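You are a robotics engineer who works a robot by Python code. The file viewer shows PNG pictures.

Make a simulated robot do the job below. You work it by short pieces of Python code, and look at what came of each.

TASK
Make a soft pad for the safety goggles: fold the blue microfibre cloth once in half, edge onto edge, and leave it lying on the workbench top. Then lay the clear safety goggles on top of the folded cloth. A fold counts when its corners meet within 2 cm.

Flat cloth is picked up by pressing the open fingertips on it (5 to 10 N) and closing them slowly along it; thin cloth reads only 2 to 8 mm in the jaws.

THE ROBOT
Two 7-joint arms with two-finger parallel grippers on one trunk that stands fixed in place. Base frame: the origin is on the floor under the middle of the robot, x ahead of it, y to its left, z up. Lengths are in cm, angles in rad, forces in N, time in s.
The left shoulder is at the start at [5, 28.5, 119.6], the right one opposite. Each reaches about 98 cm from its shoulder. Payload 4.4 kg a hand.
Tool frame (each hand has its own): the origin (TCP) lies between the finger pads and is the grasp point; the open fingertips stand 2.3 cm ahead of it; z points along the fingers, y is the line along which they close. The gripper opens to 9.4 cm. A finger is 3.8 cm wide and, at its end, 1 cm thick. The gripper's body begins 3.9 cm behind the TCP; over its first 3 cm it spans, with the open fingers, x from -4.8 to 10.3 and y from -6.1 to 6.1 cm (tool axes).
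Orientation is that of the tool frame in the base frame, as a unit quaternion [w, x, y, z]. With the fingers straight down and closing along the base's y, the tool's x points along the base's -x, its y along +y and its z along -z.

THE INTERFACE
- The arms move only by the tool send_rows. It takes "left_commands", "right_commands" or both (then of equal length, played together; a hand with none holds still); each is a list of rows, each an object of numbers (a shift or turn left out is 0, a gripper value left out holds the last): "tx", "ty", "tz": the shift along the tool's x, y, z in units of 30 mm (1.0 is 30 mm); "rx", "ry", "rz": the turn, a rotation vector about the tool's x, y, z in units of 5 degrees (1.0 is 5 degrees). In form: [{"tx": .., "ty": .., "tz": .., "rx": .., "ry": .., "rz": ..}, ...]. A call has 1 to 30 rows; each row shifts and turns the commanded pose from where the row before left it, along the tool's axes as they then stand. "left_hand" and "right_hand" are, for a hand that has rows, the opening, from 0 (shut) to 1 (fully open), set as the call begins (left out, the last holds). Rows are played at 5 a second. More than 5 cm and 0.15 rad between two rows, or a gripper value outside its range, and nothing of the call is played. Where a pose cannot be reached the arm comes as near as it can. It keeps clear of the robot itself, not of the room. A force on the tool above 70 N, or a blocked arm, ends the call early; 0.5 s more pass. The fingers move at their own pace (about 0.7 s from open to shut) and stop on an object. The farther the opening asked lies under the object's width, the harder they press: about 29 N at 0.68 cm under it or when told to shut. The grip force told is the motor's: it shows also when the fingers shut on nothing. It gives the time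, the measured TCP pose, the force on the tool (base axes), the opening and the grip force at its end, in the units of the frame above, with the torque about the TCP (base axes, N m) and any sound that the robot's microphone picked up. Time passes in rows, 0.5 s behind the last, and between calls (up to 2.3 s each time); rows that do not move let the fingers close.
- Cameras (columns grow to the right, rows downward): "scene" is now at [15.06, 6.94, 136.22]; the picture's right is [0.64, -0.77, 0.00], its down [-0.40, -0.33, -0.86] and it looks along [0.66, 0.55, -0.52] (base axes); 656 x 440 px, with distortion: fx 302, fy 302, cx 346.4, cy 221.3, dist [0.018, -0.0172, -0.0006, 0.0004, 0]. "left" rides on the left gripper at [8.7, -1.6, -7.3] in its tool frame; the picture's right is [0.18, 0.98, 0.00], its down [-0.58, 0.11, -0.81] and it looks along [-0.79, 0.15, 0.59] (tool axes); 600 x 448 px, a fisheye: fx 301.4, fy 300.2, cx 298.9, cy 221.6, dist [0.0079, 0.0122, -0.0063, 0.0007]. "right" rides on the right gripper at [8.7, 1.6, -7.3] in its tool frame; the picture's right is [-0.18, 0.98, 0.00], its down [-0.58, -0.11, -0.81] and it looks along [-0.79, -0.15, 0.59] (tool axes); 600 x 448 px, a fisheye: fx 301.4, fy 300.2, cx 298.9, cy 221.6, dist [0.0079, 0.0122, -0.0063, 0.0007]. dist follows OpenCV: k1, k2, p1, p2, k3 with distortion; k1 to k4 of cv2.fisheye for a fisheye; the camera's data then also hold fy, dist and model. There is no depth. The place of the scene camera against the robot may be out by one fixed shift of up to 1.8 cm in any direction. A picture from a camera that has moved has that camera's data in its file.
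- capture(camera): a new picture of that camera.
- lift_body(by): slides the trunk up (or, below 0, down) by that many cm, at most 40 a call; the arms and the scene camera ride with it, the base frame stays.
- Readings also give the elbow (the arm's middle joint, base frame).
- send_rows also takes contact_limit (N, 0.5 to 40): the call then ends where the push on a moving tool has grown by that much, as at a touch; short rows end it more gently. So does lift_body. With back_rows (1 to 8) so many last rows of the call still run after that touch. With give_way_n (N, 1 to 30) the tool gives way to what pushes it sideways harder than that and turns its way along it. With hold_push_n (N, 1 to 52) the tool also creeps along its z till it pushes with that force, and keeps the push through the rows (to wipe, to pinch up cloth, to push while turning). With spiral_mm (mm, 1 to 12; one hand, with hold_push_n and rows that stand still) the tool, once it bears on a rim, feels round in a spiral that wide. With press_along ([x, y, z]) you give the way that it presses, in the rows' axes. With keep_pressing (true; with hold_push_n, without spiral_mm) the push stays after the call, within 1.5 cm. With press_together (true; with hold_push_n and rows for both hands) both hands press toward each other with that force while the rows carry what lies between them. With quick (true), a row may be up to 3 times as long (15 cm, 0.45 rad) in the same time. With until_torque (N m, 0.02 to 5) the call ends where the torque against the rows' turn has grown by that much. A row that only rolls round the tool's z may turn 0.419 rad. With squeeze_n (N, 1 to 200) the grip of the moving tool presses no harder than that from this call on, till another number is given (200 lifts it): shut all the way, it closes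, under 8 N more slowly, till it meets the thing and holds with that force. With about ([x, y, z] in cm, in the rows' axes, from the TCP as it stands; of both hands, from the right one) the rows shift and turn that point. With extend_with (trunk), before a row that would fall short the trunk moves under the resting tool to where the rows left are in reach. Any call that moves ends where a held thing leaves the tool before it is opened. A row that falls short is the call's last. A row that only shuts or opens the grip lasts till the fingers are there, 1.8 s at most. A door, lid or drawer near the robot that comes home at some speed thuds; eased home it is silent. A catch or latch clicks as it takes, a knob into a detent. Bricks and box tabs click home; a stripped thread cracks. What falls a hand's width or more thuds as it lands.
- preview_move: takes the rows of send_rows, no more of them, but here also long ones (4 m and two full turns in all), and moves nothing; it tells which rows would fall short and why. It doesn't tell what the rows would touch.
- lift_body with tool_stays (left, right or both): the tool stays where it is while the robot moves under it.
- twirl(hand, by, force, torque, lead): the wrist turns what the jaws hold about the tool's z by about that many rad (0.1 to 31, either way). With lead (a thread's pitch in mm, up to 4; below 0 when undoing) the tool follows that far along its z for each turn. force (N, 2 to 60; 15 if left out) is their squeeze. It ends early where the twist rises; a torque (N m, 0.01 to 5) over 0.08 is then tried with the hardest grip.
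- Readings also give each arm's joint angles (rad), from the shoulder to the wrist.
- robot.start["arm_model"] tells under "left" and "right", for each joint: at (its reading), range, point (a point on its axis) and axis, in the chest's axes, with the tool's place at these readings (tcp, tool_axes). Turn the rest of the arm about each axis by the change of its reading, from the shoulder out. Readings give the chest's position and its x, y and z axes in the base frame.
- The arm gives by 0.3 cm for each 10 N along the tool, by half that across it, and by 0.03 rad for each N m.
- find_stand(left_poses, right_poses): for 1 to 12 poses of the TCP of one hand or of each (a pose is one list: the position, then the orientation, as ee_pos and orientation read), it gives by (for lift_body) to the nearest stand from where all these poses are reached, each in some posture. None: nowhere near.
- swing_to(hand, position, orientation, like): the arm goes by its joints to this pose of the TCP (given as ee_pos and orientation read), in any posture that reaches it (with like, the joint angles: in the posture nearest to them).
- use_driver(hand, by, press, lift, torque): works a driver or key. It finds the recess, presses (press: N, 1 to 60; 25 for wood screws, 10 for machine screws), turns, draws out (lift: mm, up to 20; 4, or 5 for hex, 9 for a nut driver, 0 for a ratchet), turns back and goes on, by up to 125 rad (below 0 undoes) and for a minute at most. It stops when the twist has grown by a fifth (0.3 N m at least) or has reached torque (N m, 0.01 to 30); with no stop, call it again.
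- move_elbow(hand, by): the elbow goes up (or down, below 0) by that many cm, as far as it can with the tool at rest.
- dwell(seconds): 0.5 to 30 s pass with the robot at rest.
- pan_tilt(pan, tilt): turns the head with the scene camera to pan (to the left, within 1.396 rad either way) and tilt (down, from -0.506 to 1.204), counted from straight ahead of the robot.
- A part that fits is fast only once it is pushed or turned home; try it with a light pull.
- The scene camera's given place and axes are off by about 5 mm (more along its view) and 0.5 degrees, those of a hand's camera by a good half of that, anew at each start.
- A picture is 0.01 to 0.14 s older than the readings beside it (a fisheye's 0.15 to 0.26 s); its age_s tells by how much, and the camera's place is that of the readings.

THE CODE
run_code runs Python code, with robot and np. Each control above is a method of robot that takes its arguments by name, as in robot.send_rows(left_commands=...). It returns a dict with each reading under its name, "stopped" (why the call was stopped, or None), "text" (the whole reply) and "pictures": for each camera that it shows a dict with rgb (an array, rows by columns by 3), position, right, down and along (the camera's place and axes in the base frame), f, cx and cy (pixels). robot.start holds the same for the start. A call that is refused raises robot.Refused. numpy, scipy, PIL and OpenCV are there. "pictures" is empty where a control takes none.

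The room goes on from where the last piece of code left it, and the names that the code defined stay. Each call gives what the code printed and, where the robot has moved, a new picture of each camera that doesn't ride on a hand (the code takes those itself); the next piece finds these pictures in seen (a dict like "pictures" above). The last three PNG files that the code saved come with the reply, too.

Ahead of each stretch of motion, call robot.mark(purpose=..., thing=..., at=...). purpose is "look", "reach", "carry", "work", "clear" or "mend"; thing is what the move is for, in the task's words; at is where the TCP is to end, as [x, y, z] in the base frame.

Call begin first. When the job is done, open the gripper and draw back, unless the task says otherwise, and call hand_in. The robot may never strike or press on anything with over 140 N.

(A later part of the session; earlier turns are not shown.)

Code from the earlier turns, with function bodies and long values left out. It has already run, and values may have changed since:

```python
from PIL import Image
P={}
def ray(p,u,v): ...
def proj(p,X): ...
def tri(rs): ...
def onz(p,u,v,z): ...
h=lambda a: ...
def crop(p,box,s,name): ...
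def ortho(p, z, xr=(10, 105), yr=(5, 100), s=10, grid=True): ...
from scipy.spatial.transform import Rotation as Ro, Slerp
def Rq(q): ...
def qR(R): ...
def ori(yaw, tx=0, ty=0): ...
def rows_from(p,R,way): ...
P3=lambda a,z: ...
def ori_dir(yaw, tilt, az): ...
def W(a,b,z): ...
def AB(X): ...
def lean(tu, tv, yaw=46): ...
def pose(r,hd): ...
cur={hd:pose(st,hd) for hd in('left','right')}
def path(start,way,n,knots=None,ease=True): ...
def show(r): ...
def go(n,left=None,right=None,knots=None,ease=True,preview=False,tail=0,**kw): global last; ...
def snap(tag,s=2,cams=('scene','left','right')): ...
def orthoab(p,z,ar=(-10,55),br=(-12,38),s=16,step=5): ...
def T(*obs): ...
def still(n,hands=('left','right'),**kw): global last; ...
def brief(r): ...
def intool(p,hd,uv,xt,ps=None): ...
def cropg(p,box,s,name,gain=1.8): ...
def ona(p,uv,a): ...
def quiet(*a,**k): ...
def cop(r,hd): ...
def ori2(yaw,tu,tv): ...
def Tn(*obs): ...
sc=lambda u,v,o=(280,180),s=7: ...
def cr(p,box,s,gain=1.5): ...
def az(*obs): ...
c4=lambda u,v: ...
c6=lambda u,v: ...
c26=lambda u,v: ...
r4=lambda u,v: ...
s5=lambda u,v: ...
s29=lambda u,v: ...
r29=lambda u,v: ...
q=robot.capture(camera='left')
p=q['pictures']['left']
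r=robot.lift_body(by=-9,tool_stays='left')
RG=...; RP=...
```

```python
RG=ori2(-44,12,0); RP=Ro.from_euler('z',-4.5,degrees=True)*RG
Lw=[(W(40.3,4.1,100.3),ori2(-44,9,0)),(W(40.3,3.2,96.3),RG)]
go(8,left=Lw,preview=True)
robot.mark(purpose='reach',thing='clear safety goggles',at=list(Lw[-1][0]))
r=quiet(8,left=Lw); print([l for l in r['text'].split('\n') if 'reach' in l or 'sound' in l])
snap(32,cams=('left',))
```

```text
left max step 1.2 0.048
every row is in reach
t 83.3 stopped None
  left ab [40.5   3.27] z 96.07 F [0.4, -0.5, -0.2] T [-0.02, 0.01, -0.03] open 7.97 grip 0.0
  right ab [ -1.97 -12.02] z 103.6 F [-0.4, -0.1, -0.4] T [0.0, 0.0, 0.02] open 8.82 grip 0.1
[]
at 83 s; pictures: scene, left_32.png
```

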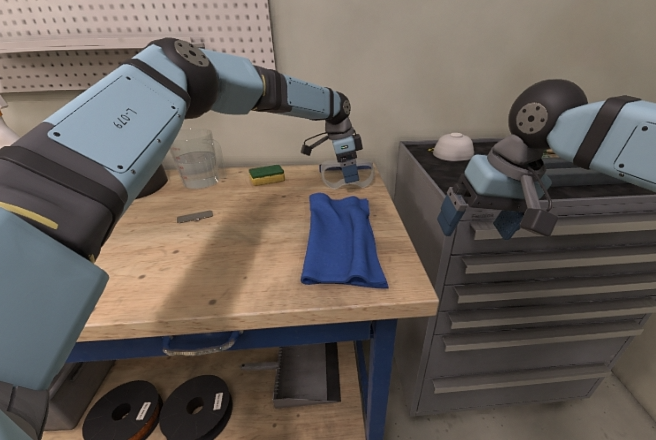

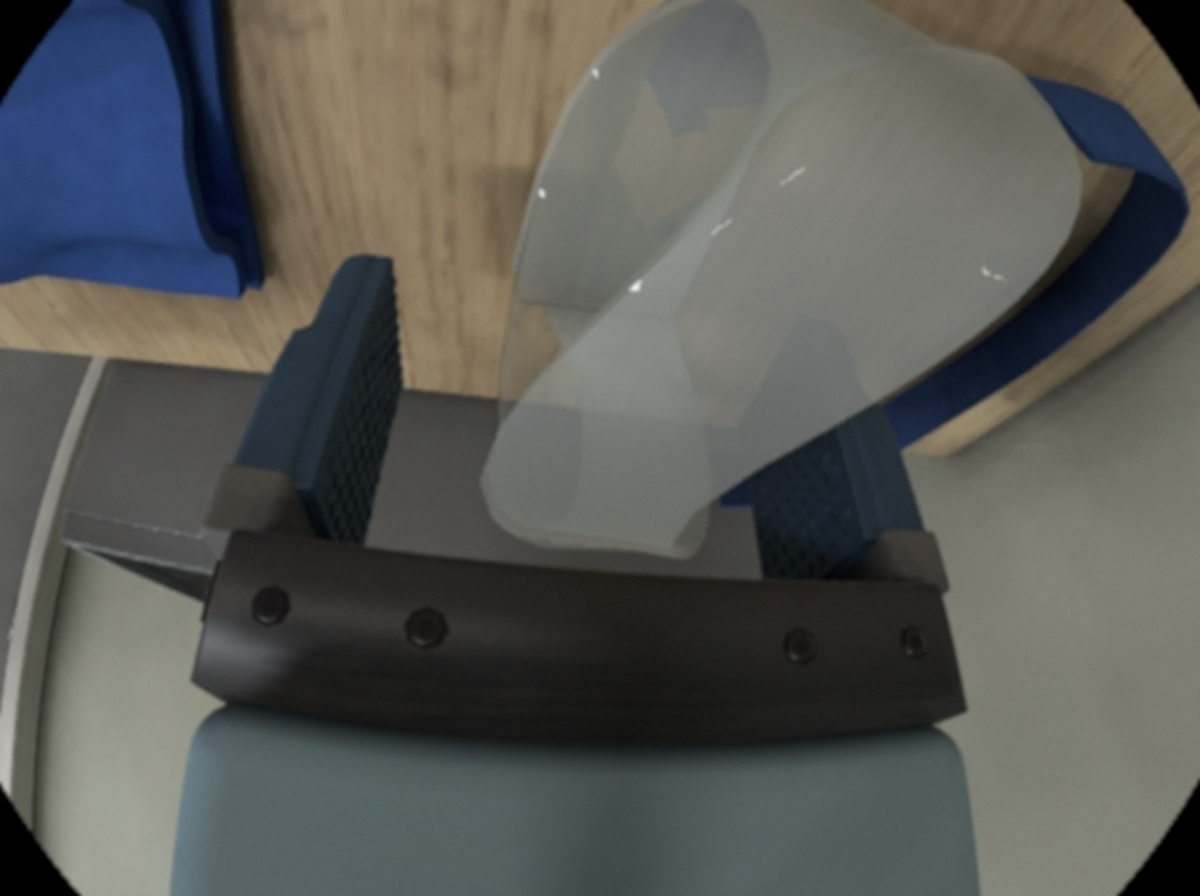

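```python
r=still(6,hands=('left',),left_hand=0,squeeze_n=12); brief(r)
snap(33,cams=('left','scene'))
cropg(P['scene'],(280,140,410,300),7,'b.png',1.6)
```

```text
t 86.3 stopped None
  left ab [40.36  3.18] z 96.03 F [-0.1, 0.3, 1.0] T [0.04, 0.02, 0.0] open 4.92 grip 10.9
  right ab [ -1.98 -12.02] z 103.6 F [0.1, -0.8, 0.9] T [0.01, 0.02, 0.01] open 8.82 grip 0.0
at 86 s; pictures: scene, left_33.png, scene_33.png, b.png
```

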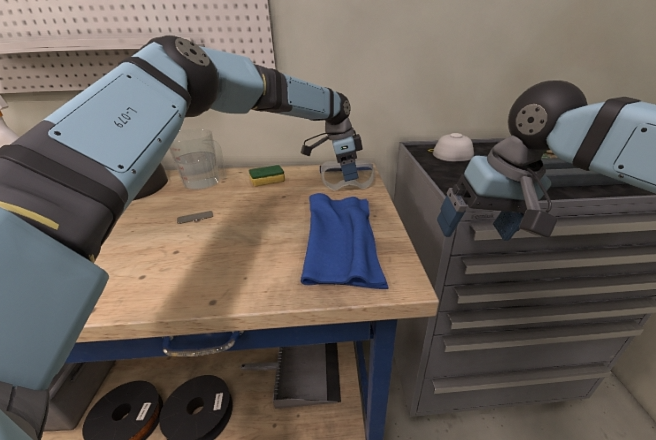

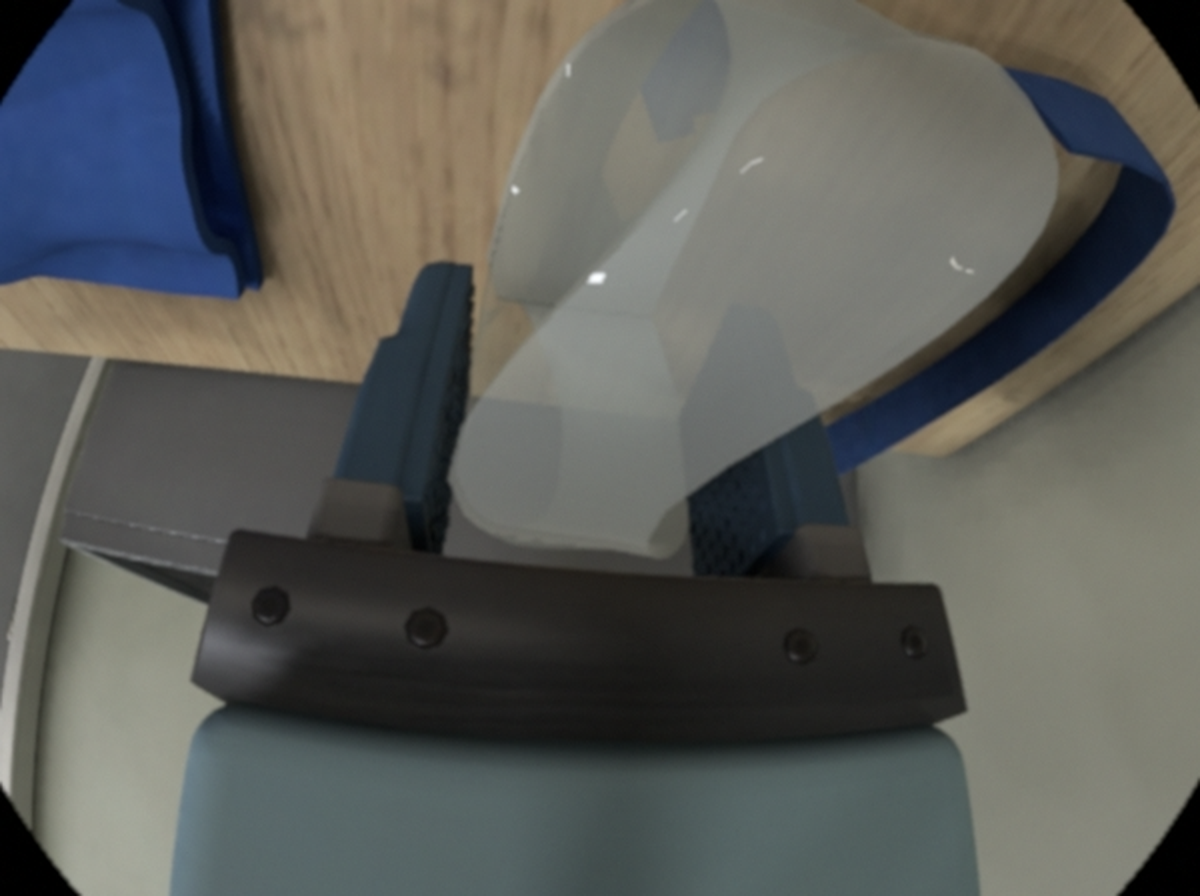

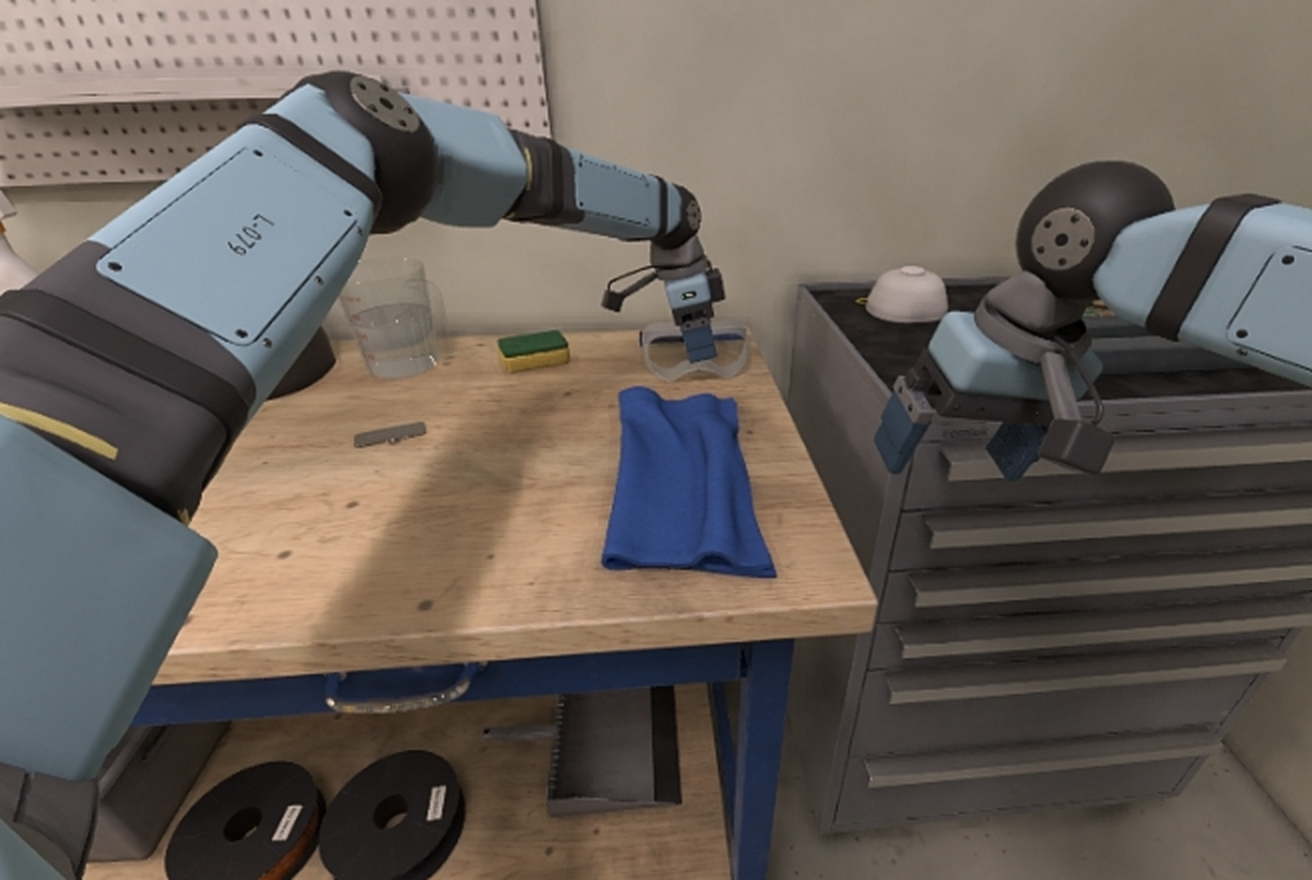

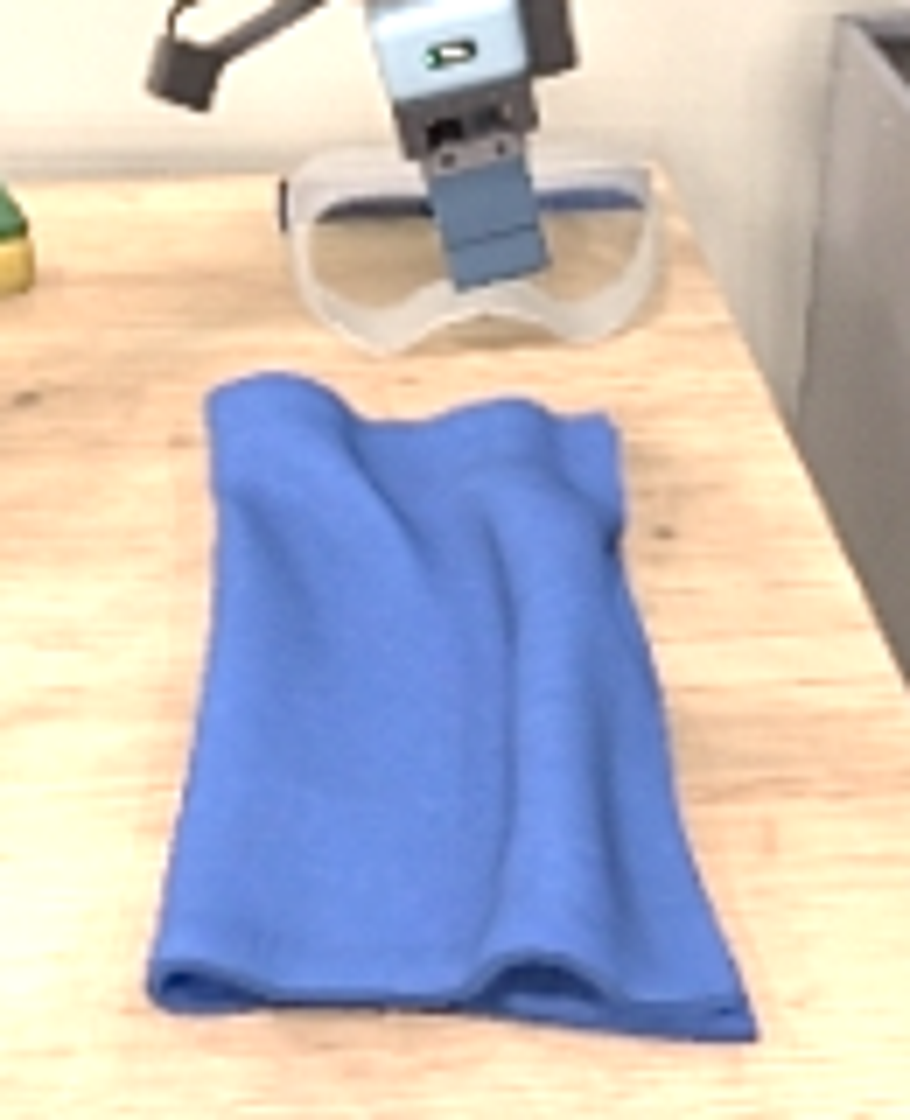

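```python
RM=Ro.from_euler('z',-2.5,degrees=True)*RG
Lw=[(W(39.6,3.4,100.3),RG),(W(33,4.8,103),RG),(W(20,7.0,103),RM),(W(13.3,7.8,101.3),RP),(W(12.5,7.9,99.6),RP)]
go(16,left=Lw,preview=True)
robot.mark(purpose='carry',thing='clear safety goggles',at=list(W(12.5,7.9,96.8)))
r=quiet(16,left=Lw); print([l for l in r['text'].split('\n') if 'reach' in l or 'sound' in l])
snap(34)
cropg(P['scene'],(280,150,410,300),7,'b.png',1.6)
```

```text
left max step 2.94 0.014
every row is in reach
t 89.9 stopped None
  left ab [12.45  8.14] z 99.66 F [0.7, 0.0, -0.1] T [0.0, 0.02, -0.01] open 4.92 grip 10.1
  right ab [ -1.96 -12.01] z 103.6 F [0.9, 0.8, -0.3] T [0.01, 0.03, -0.03] open 8.82 grip 0.0
[]
at 90 s; pictures: scene, left_34.png, right_34.png, b.png
```

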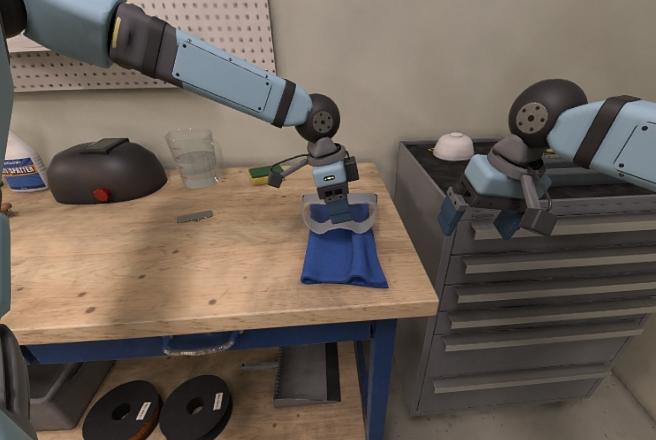

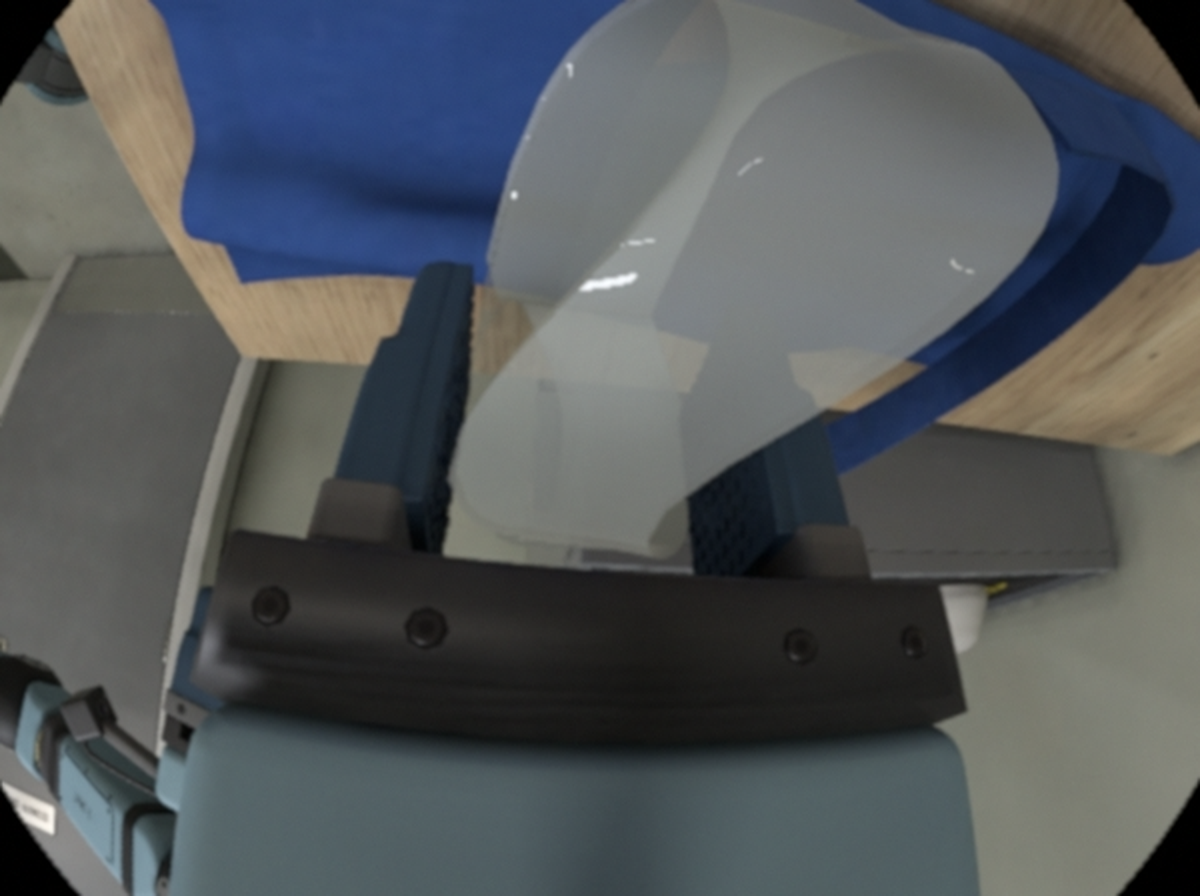

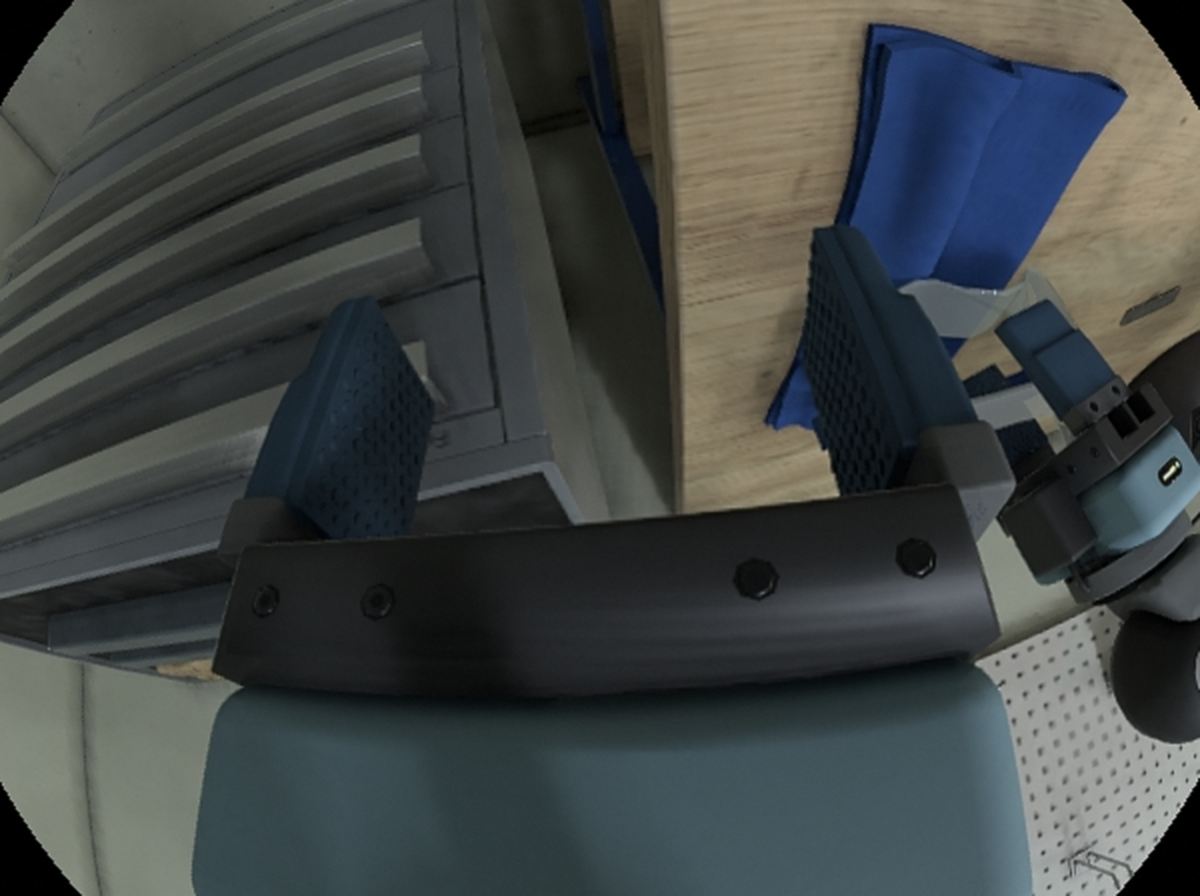

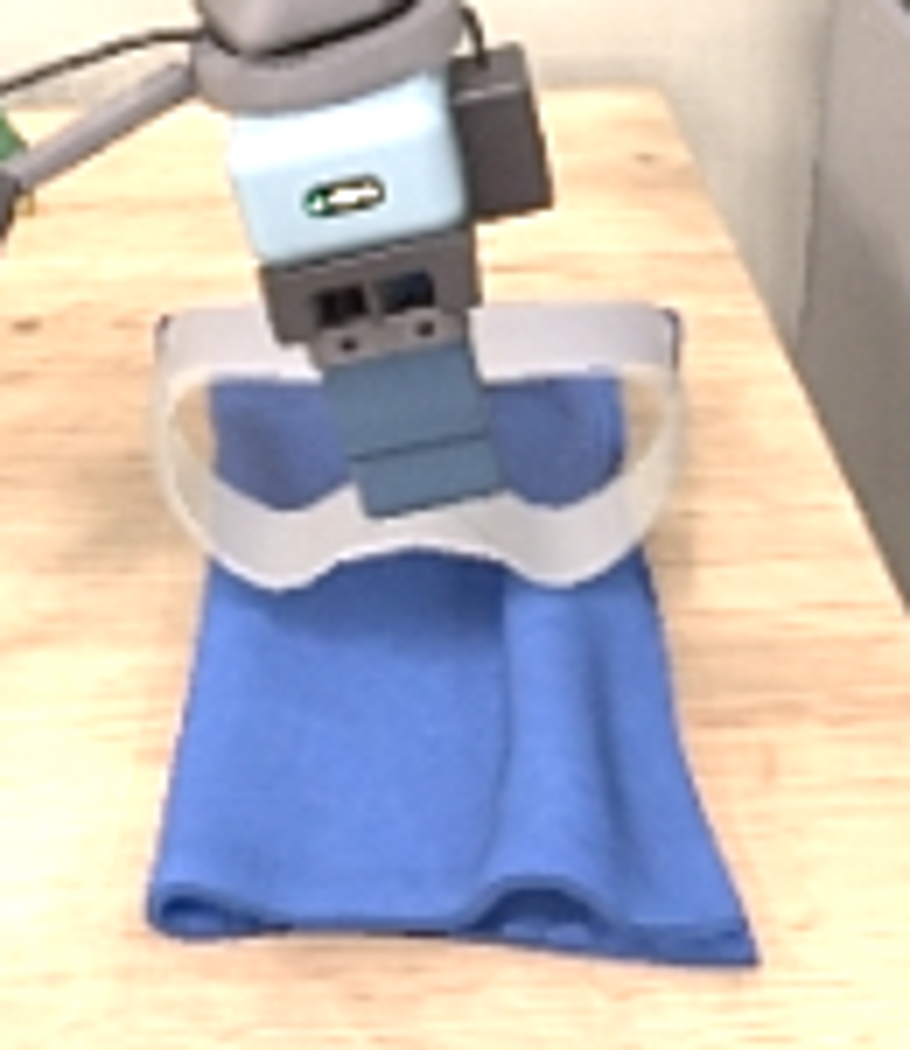

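```python
robot.mark(purpose='carry',thing='clear safety goggles',at=list(W(12.5,7.9,96.7)))
r=quiet(8,left=[(W(12.45,7.9,96.65),RP)],ease=False,contact_limit=3)
snap(35)
cropg(P['scene'],(280,150,410,300),7,'b.png',1.6)
```

```text
t 92.5 stopped stopped in row 8 (left hand): the force on the tool changed by as much as was asked; the commanded pose now lies on the row's line, as far along as the tool got
  left ab [12.63  7.81] z 96.96 F [-1.5, -0.6, 2.2] T [0.04, -0.06, 0.01] open 4.92 grip 10.8
  right ab [ -2.   -12.01] z 103.61 F [0.0, -0.6, -0.3] T [-0.03, 0.0, -0.01] open 8.82 grip 0.0
at 92 s; pictures: scene, left_35.png, right_35.png, b.png
```

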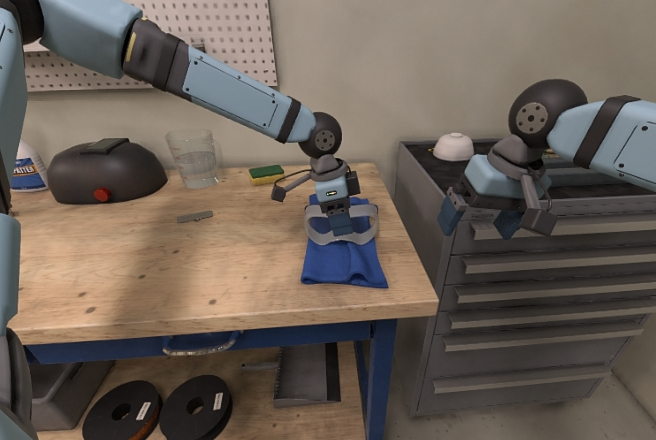

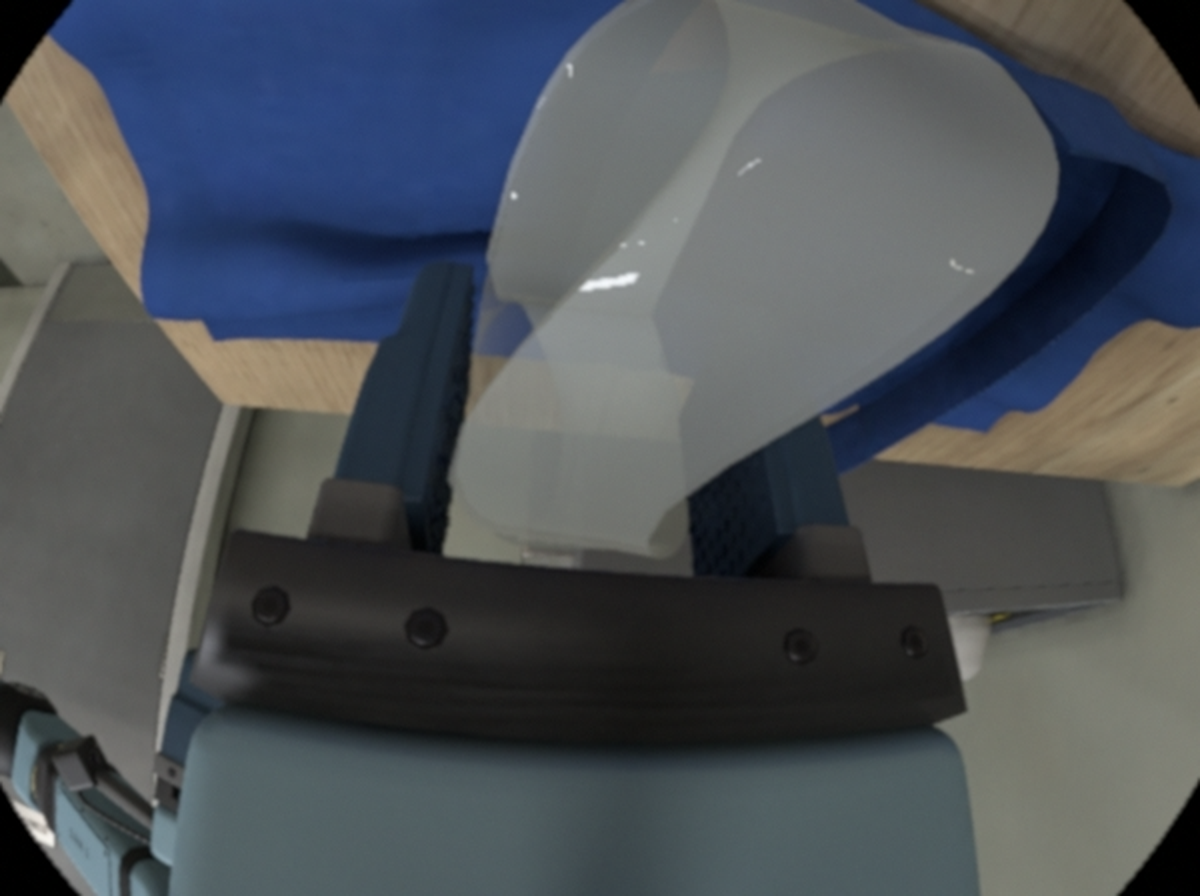

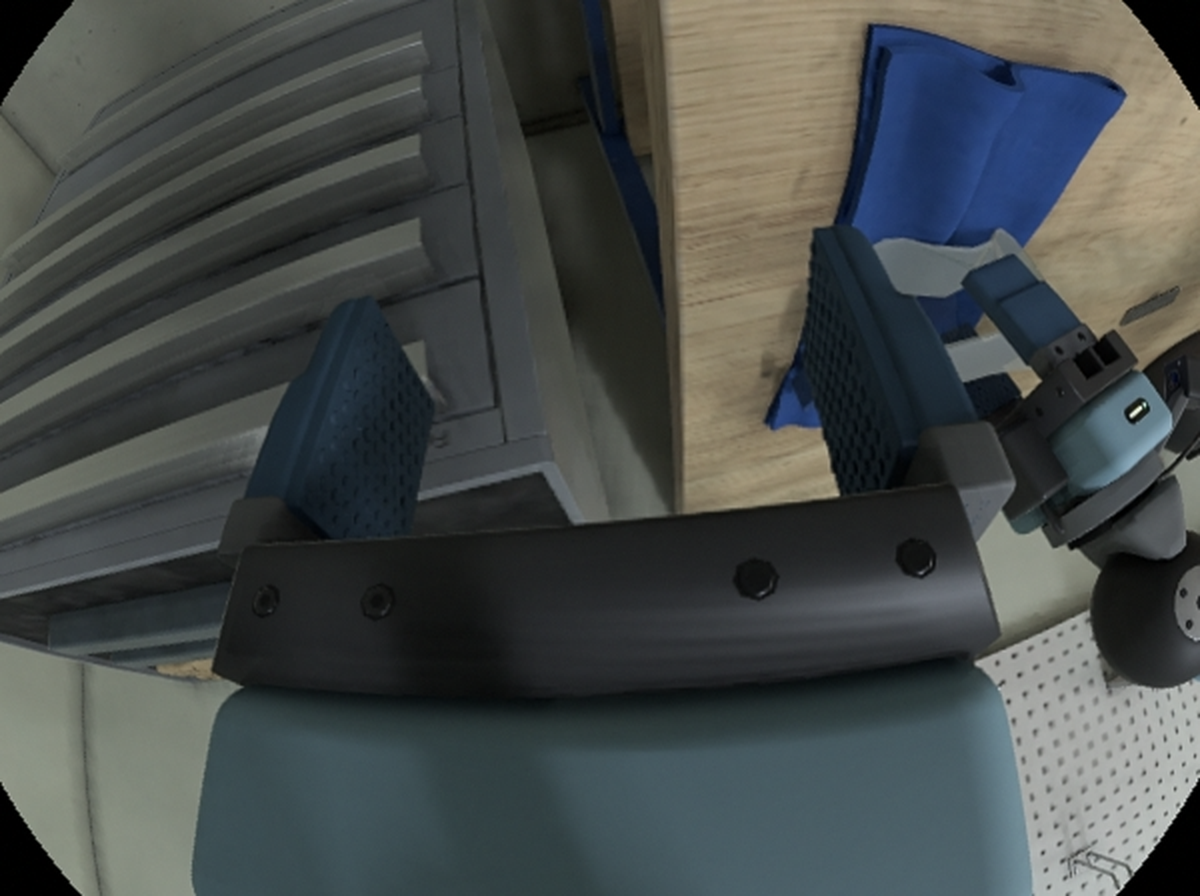

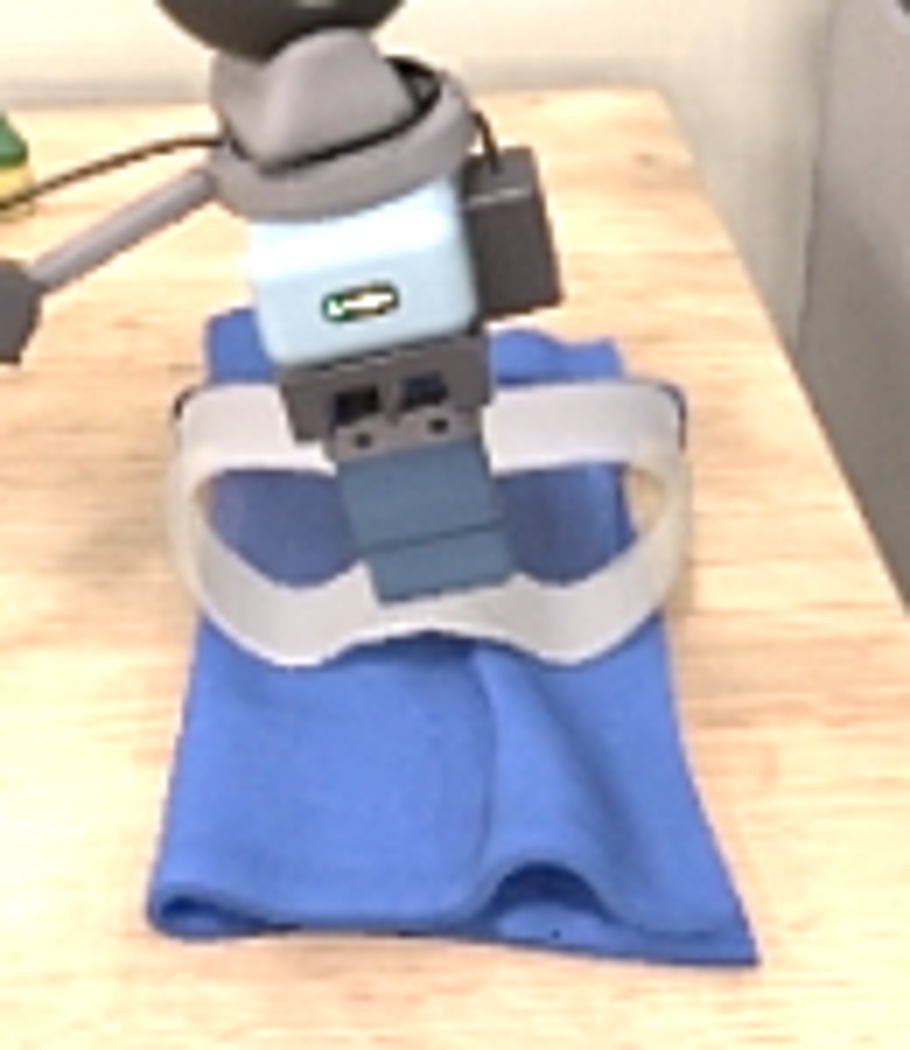

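```python
robot.mark(purpose='clear',thing='clear safety goggles',at=list(W(12.6,13,113)))
r=still(2,hands=('left',),left_hand=0.9,squeeze_n=200); brief(r)
if r['left_opening']>7:
    Lw=[(W(12.6,8.6,102),RP),(W(12.6,13,113),RP)]
    r=quiet(9,left=Lw); print([l for l in r['text'].split('\n') if 'reach' in l or 'sound' in l])
snap(36)
cropg(P['scene'],(280,170,410,300),7,'b.png',1.6)
```

```text
t 93.2 stopped None
  left ab [12.47  7.86] z 96.76 F [1.2, -0.7, 0.3] T [-0.04, -0.03, 0.03] open 8.49 grip 0.1
  right ab [ -1.98 -12.02] z 103.61 F [0.5, -0.4, -0.7] T [0.0, -0.02, -0.01] open 8.82 grip 0.1
t 95.4 stopped None
  left ab [12.8  12.99] z 113.06 F [-0.2, -0.3, 0.3] T [0.03, 0.0, 0.06] open 8.49 grip 0.0
  right ab [ -1.98 -12.  ] z 103.61 F [-0.1, 0.3, 0.2] T [-0.01, 0.0, 0.02] open 8.82 grip 0.0
[]
at 95 s; pictures: scene, left_36.png, right_36.png, b.png
```

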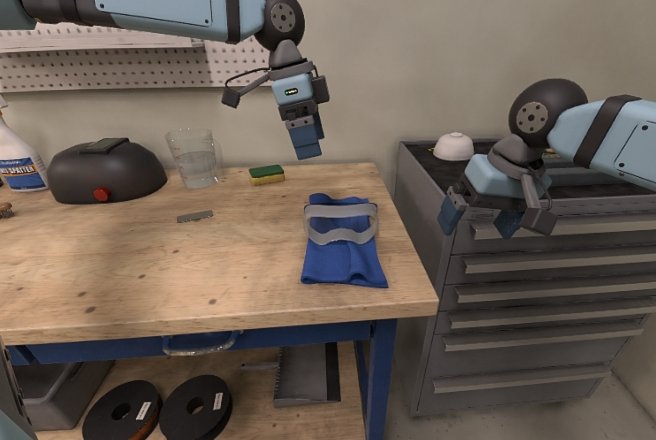

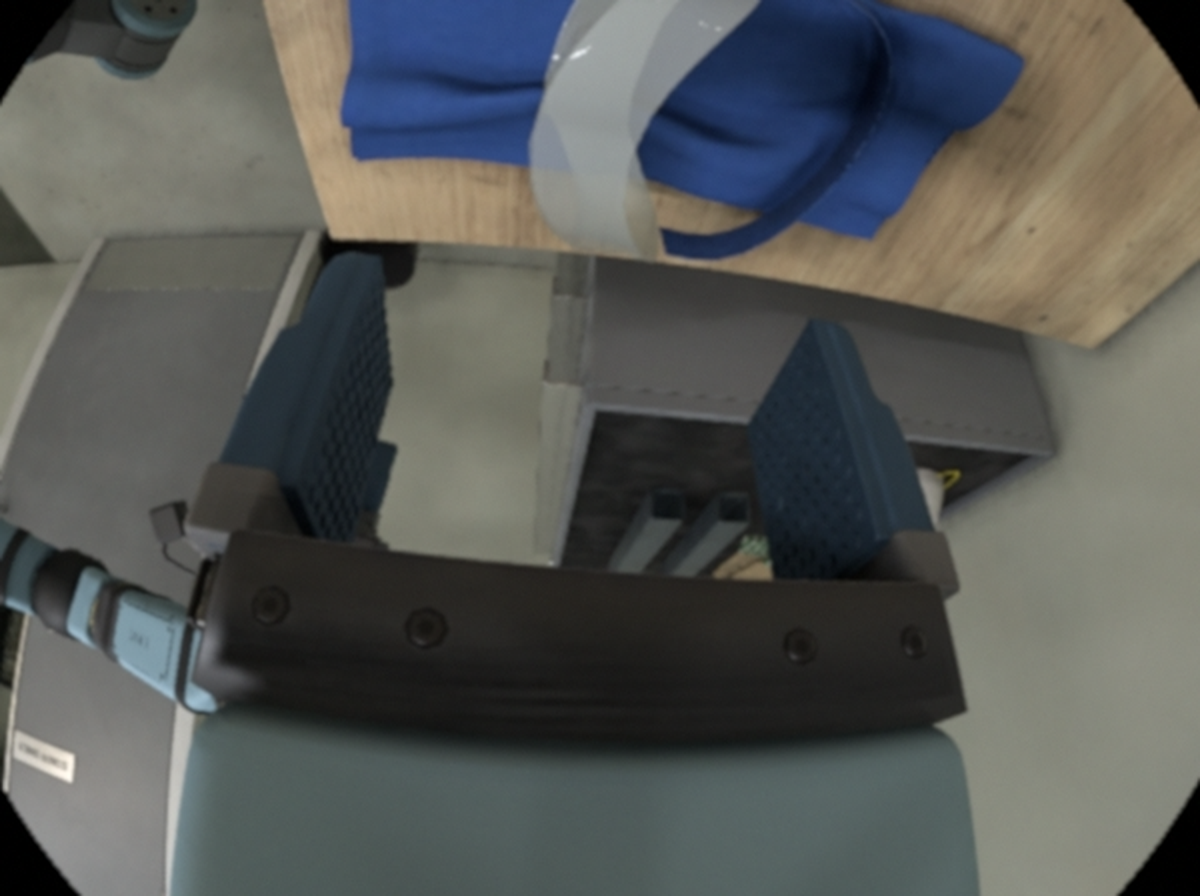

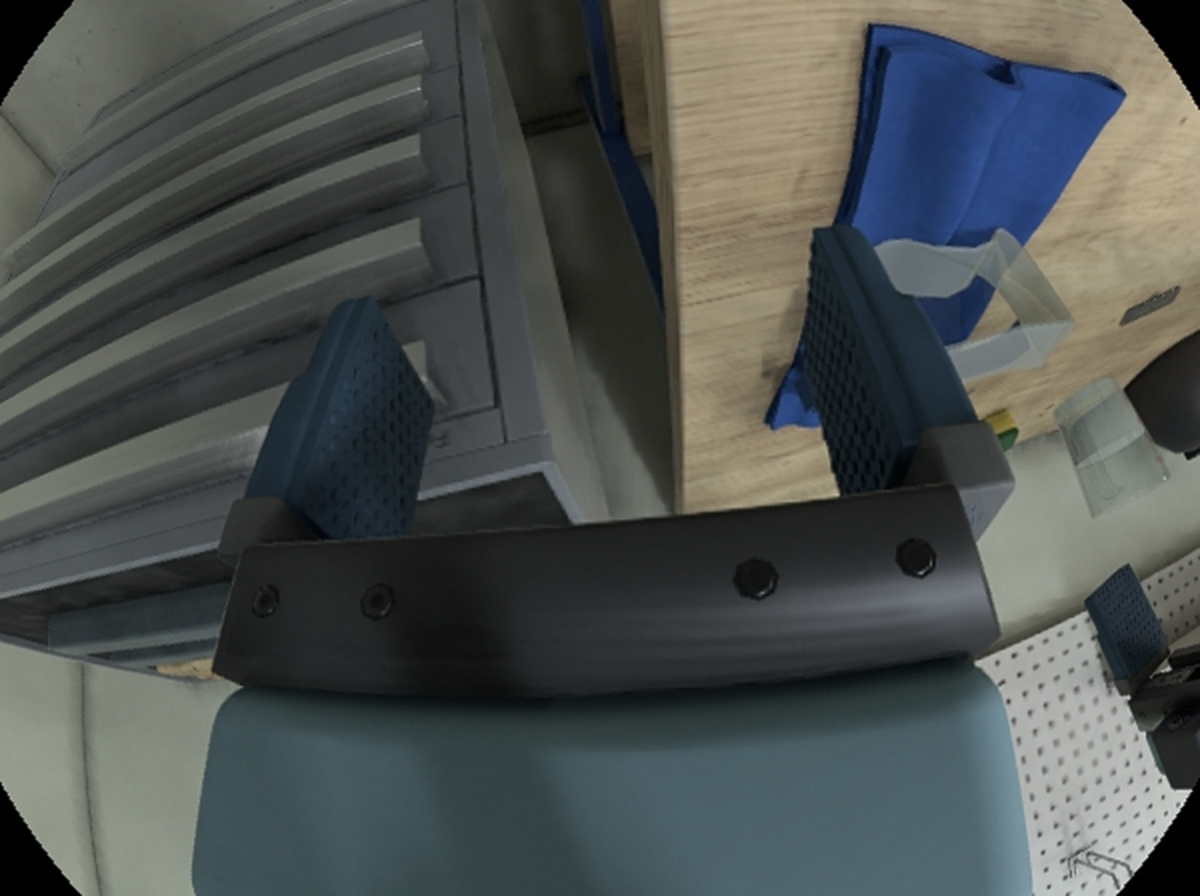

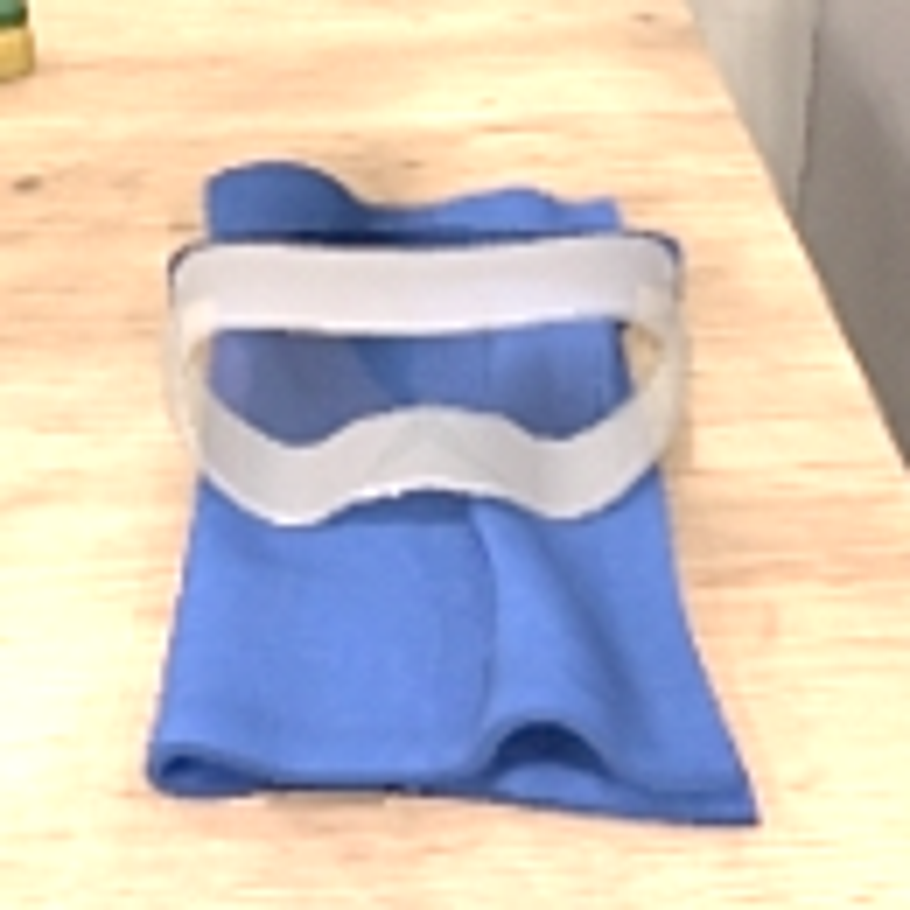

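```python
A=cr(P['right'],(425,0,475,50),12,2.2); B=cr(P['right'],(370,180,420,230),12,2.2)
C=cr(P['scene'],(365,265,395,295),20,1.8); D=cr(P['left'],(410,85,460,135),12,2.2)
Image.fromarray(np.vstack([np.hstack([A,B]),np.hstack([C,D])])).save('a.png')
Image.fromarray(orthoab(P['right'],90.9,ar=(-6,36),br=(-6,20),s=25)).save('c.png')
```

```text
at 95 s; pictures: a.png, c.png
```

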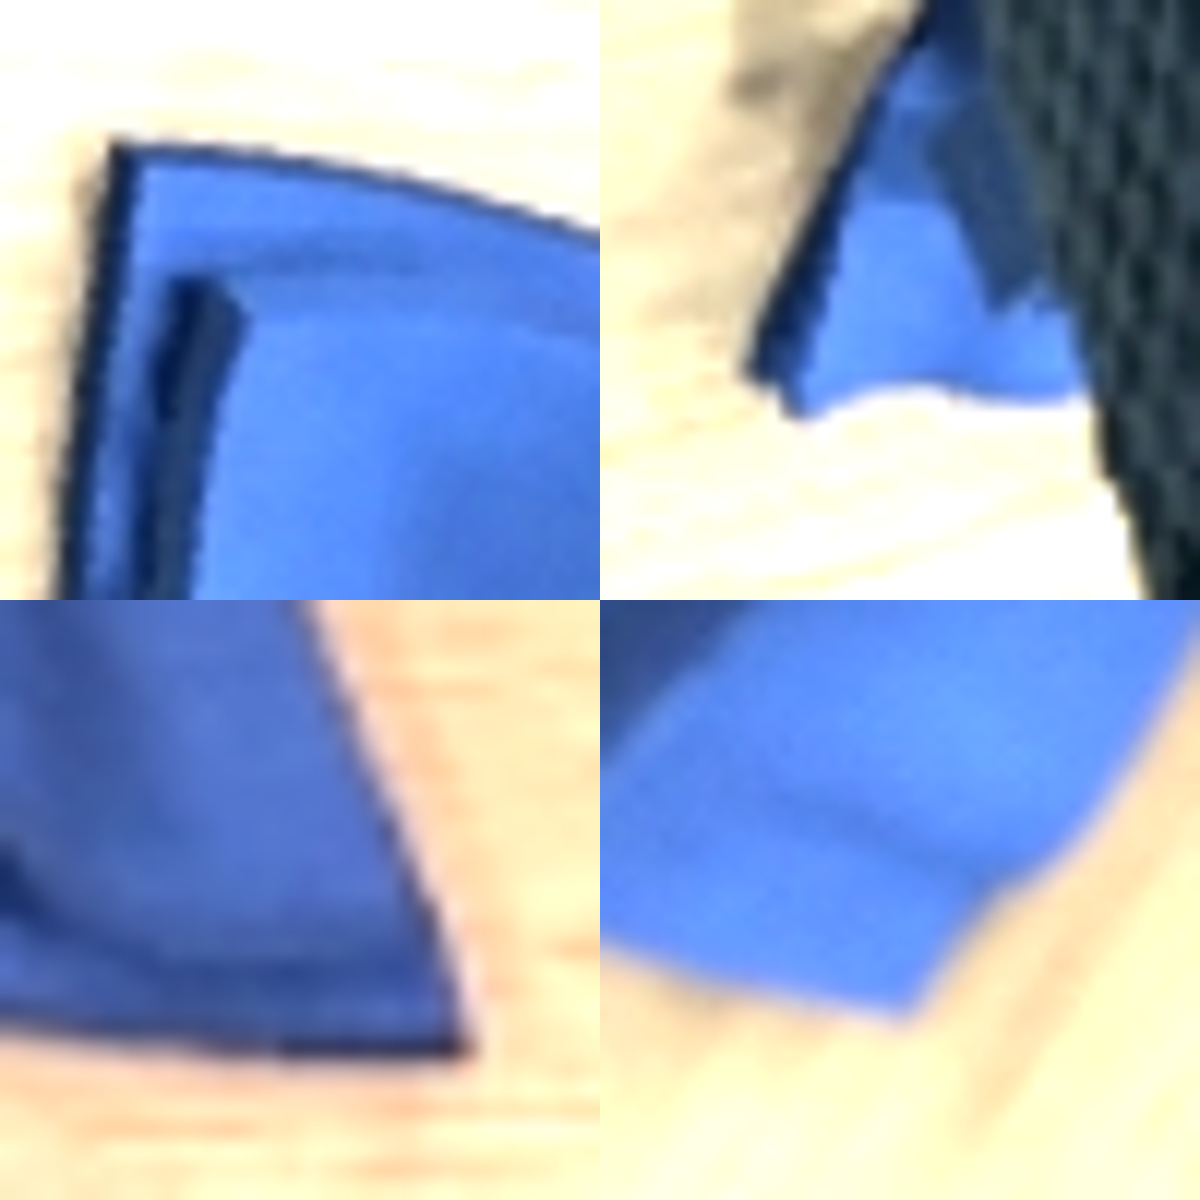

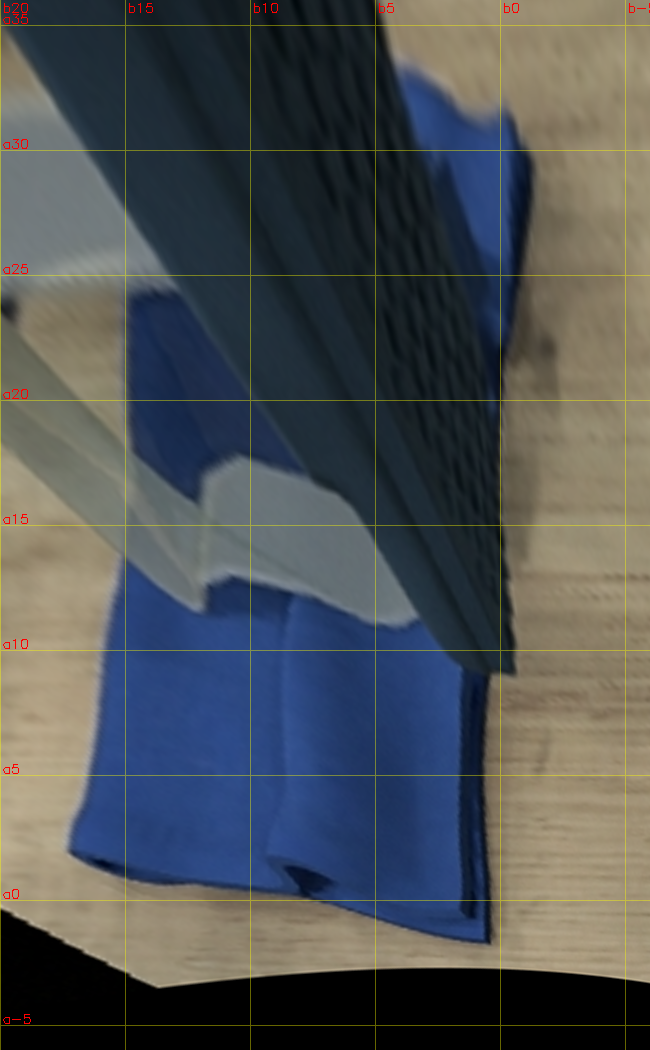

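Request:
hand_in()

```text
Handed in.
```

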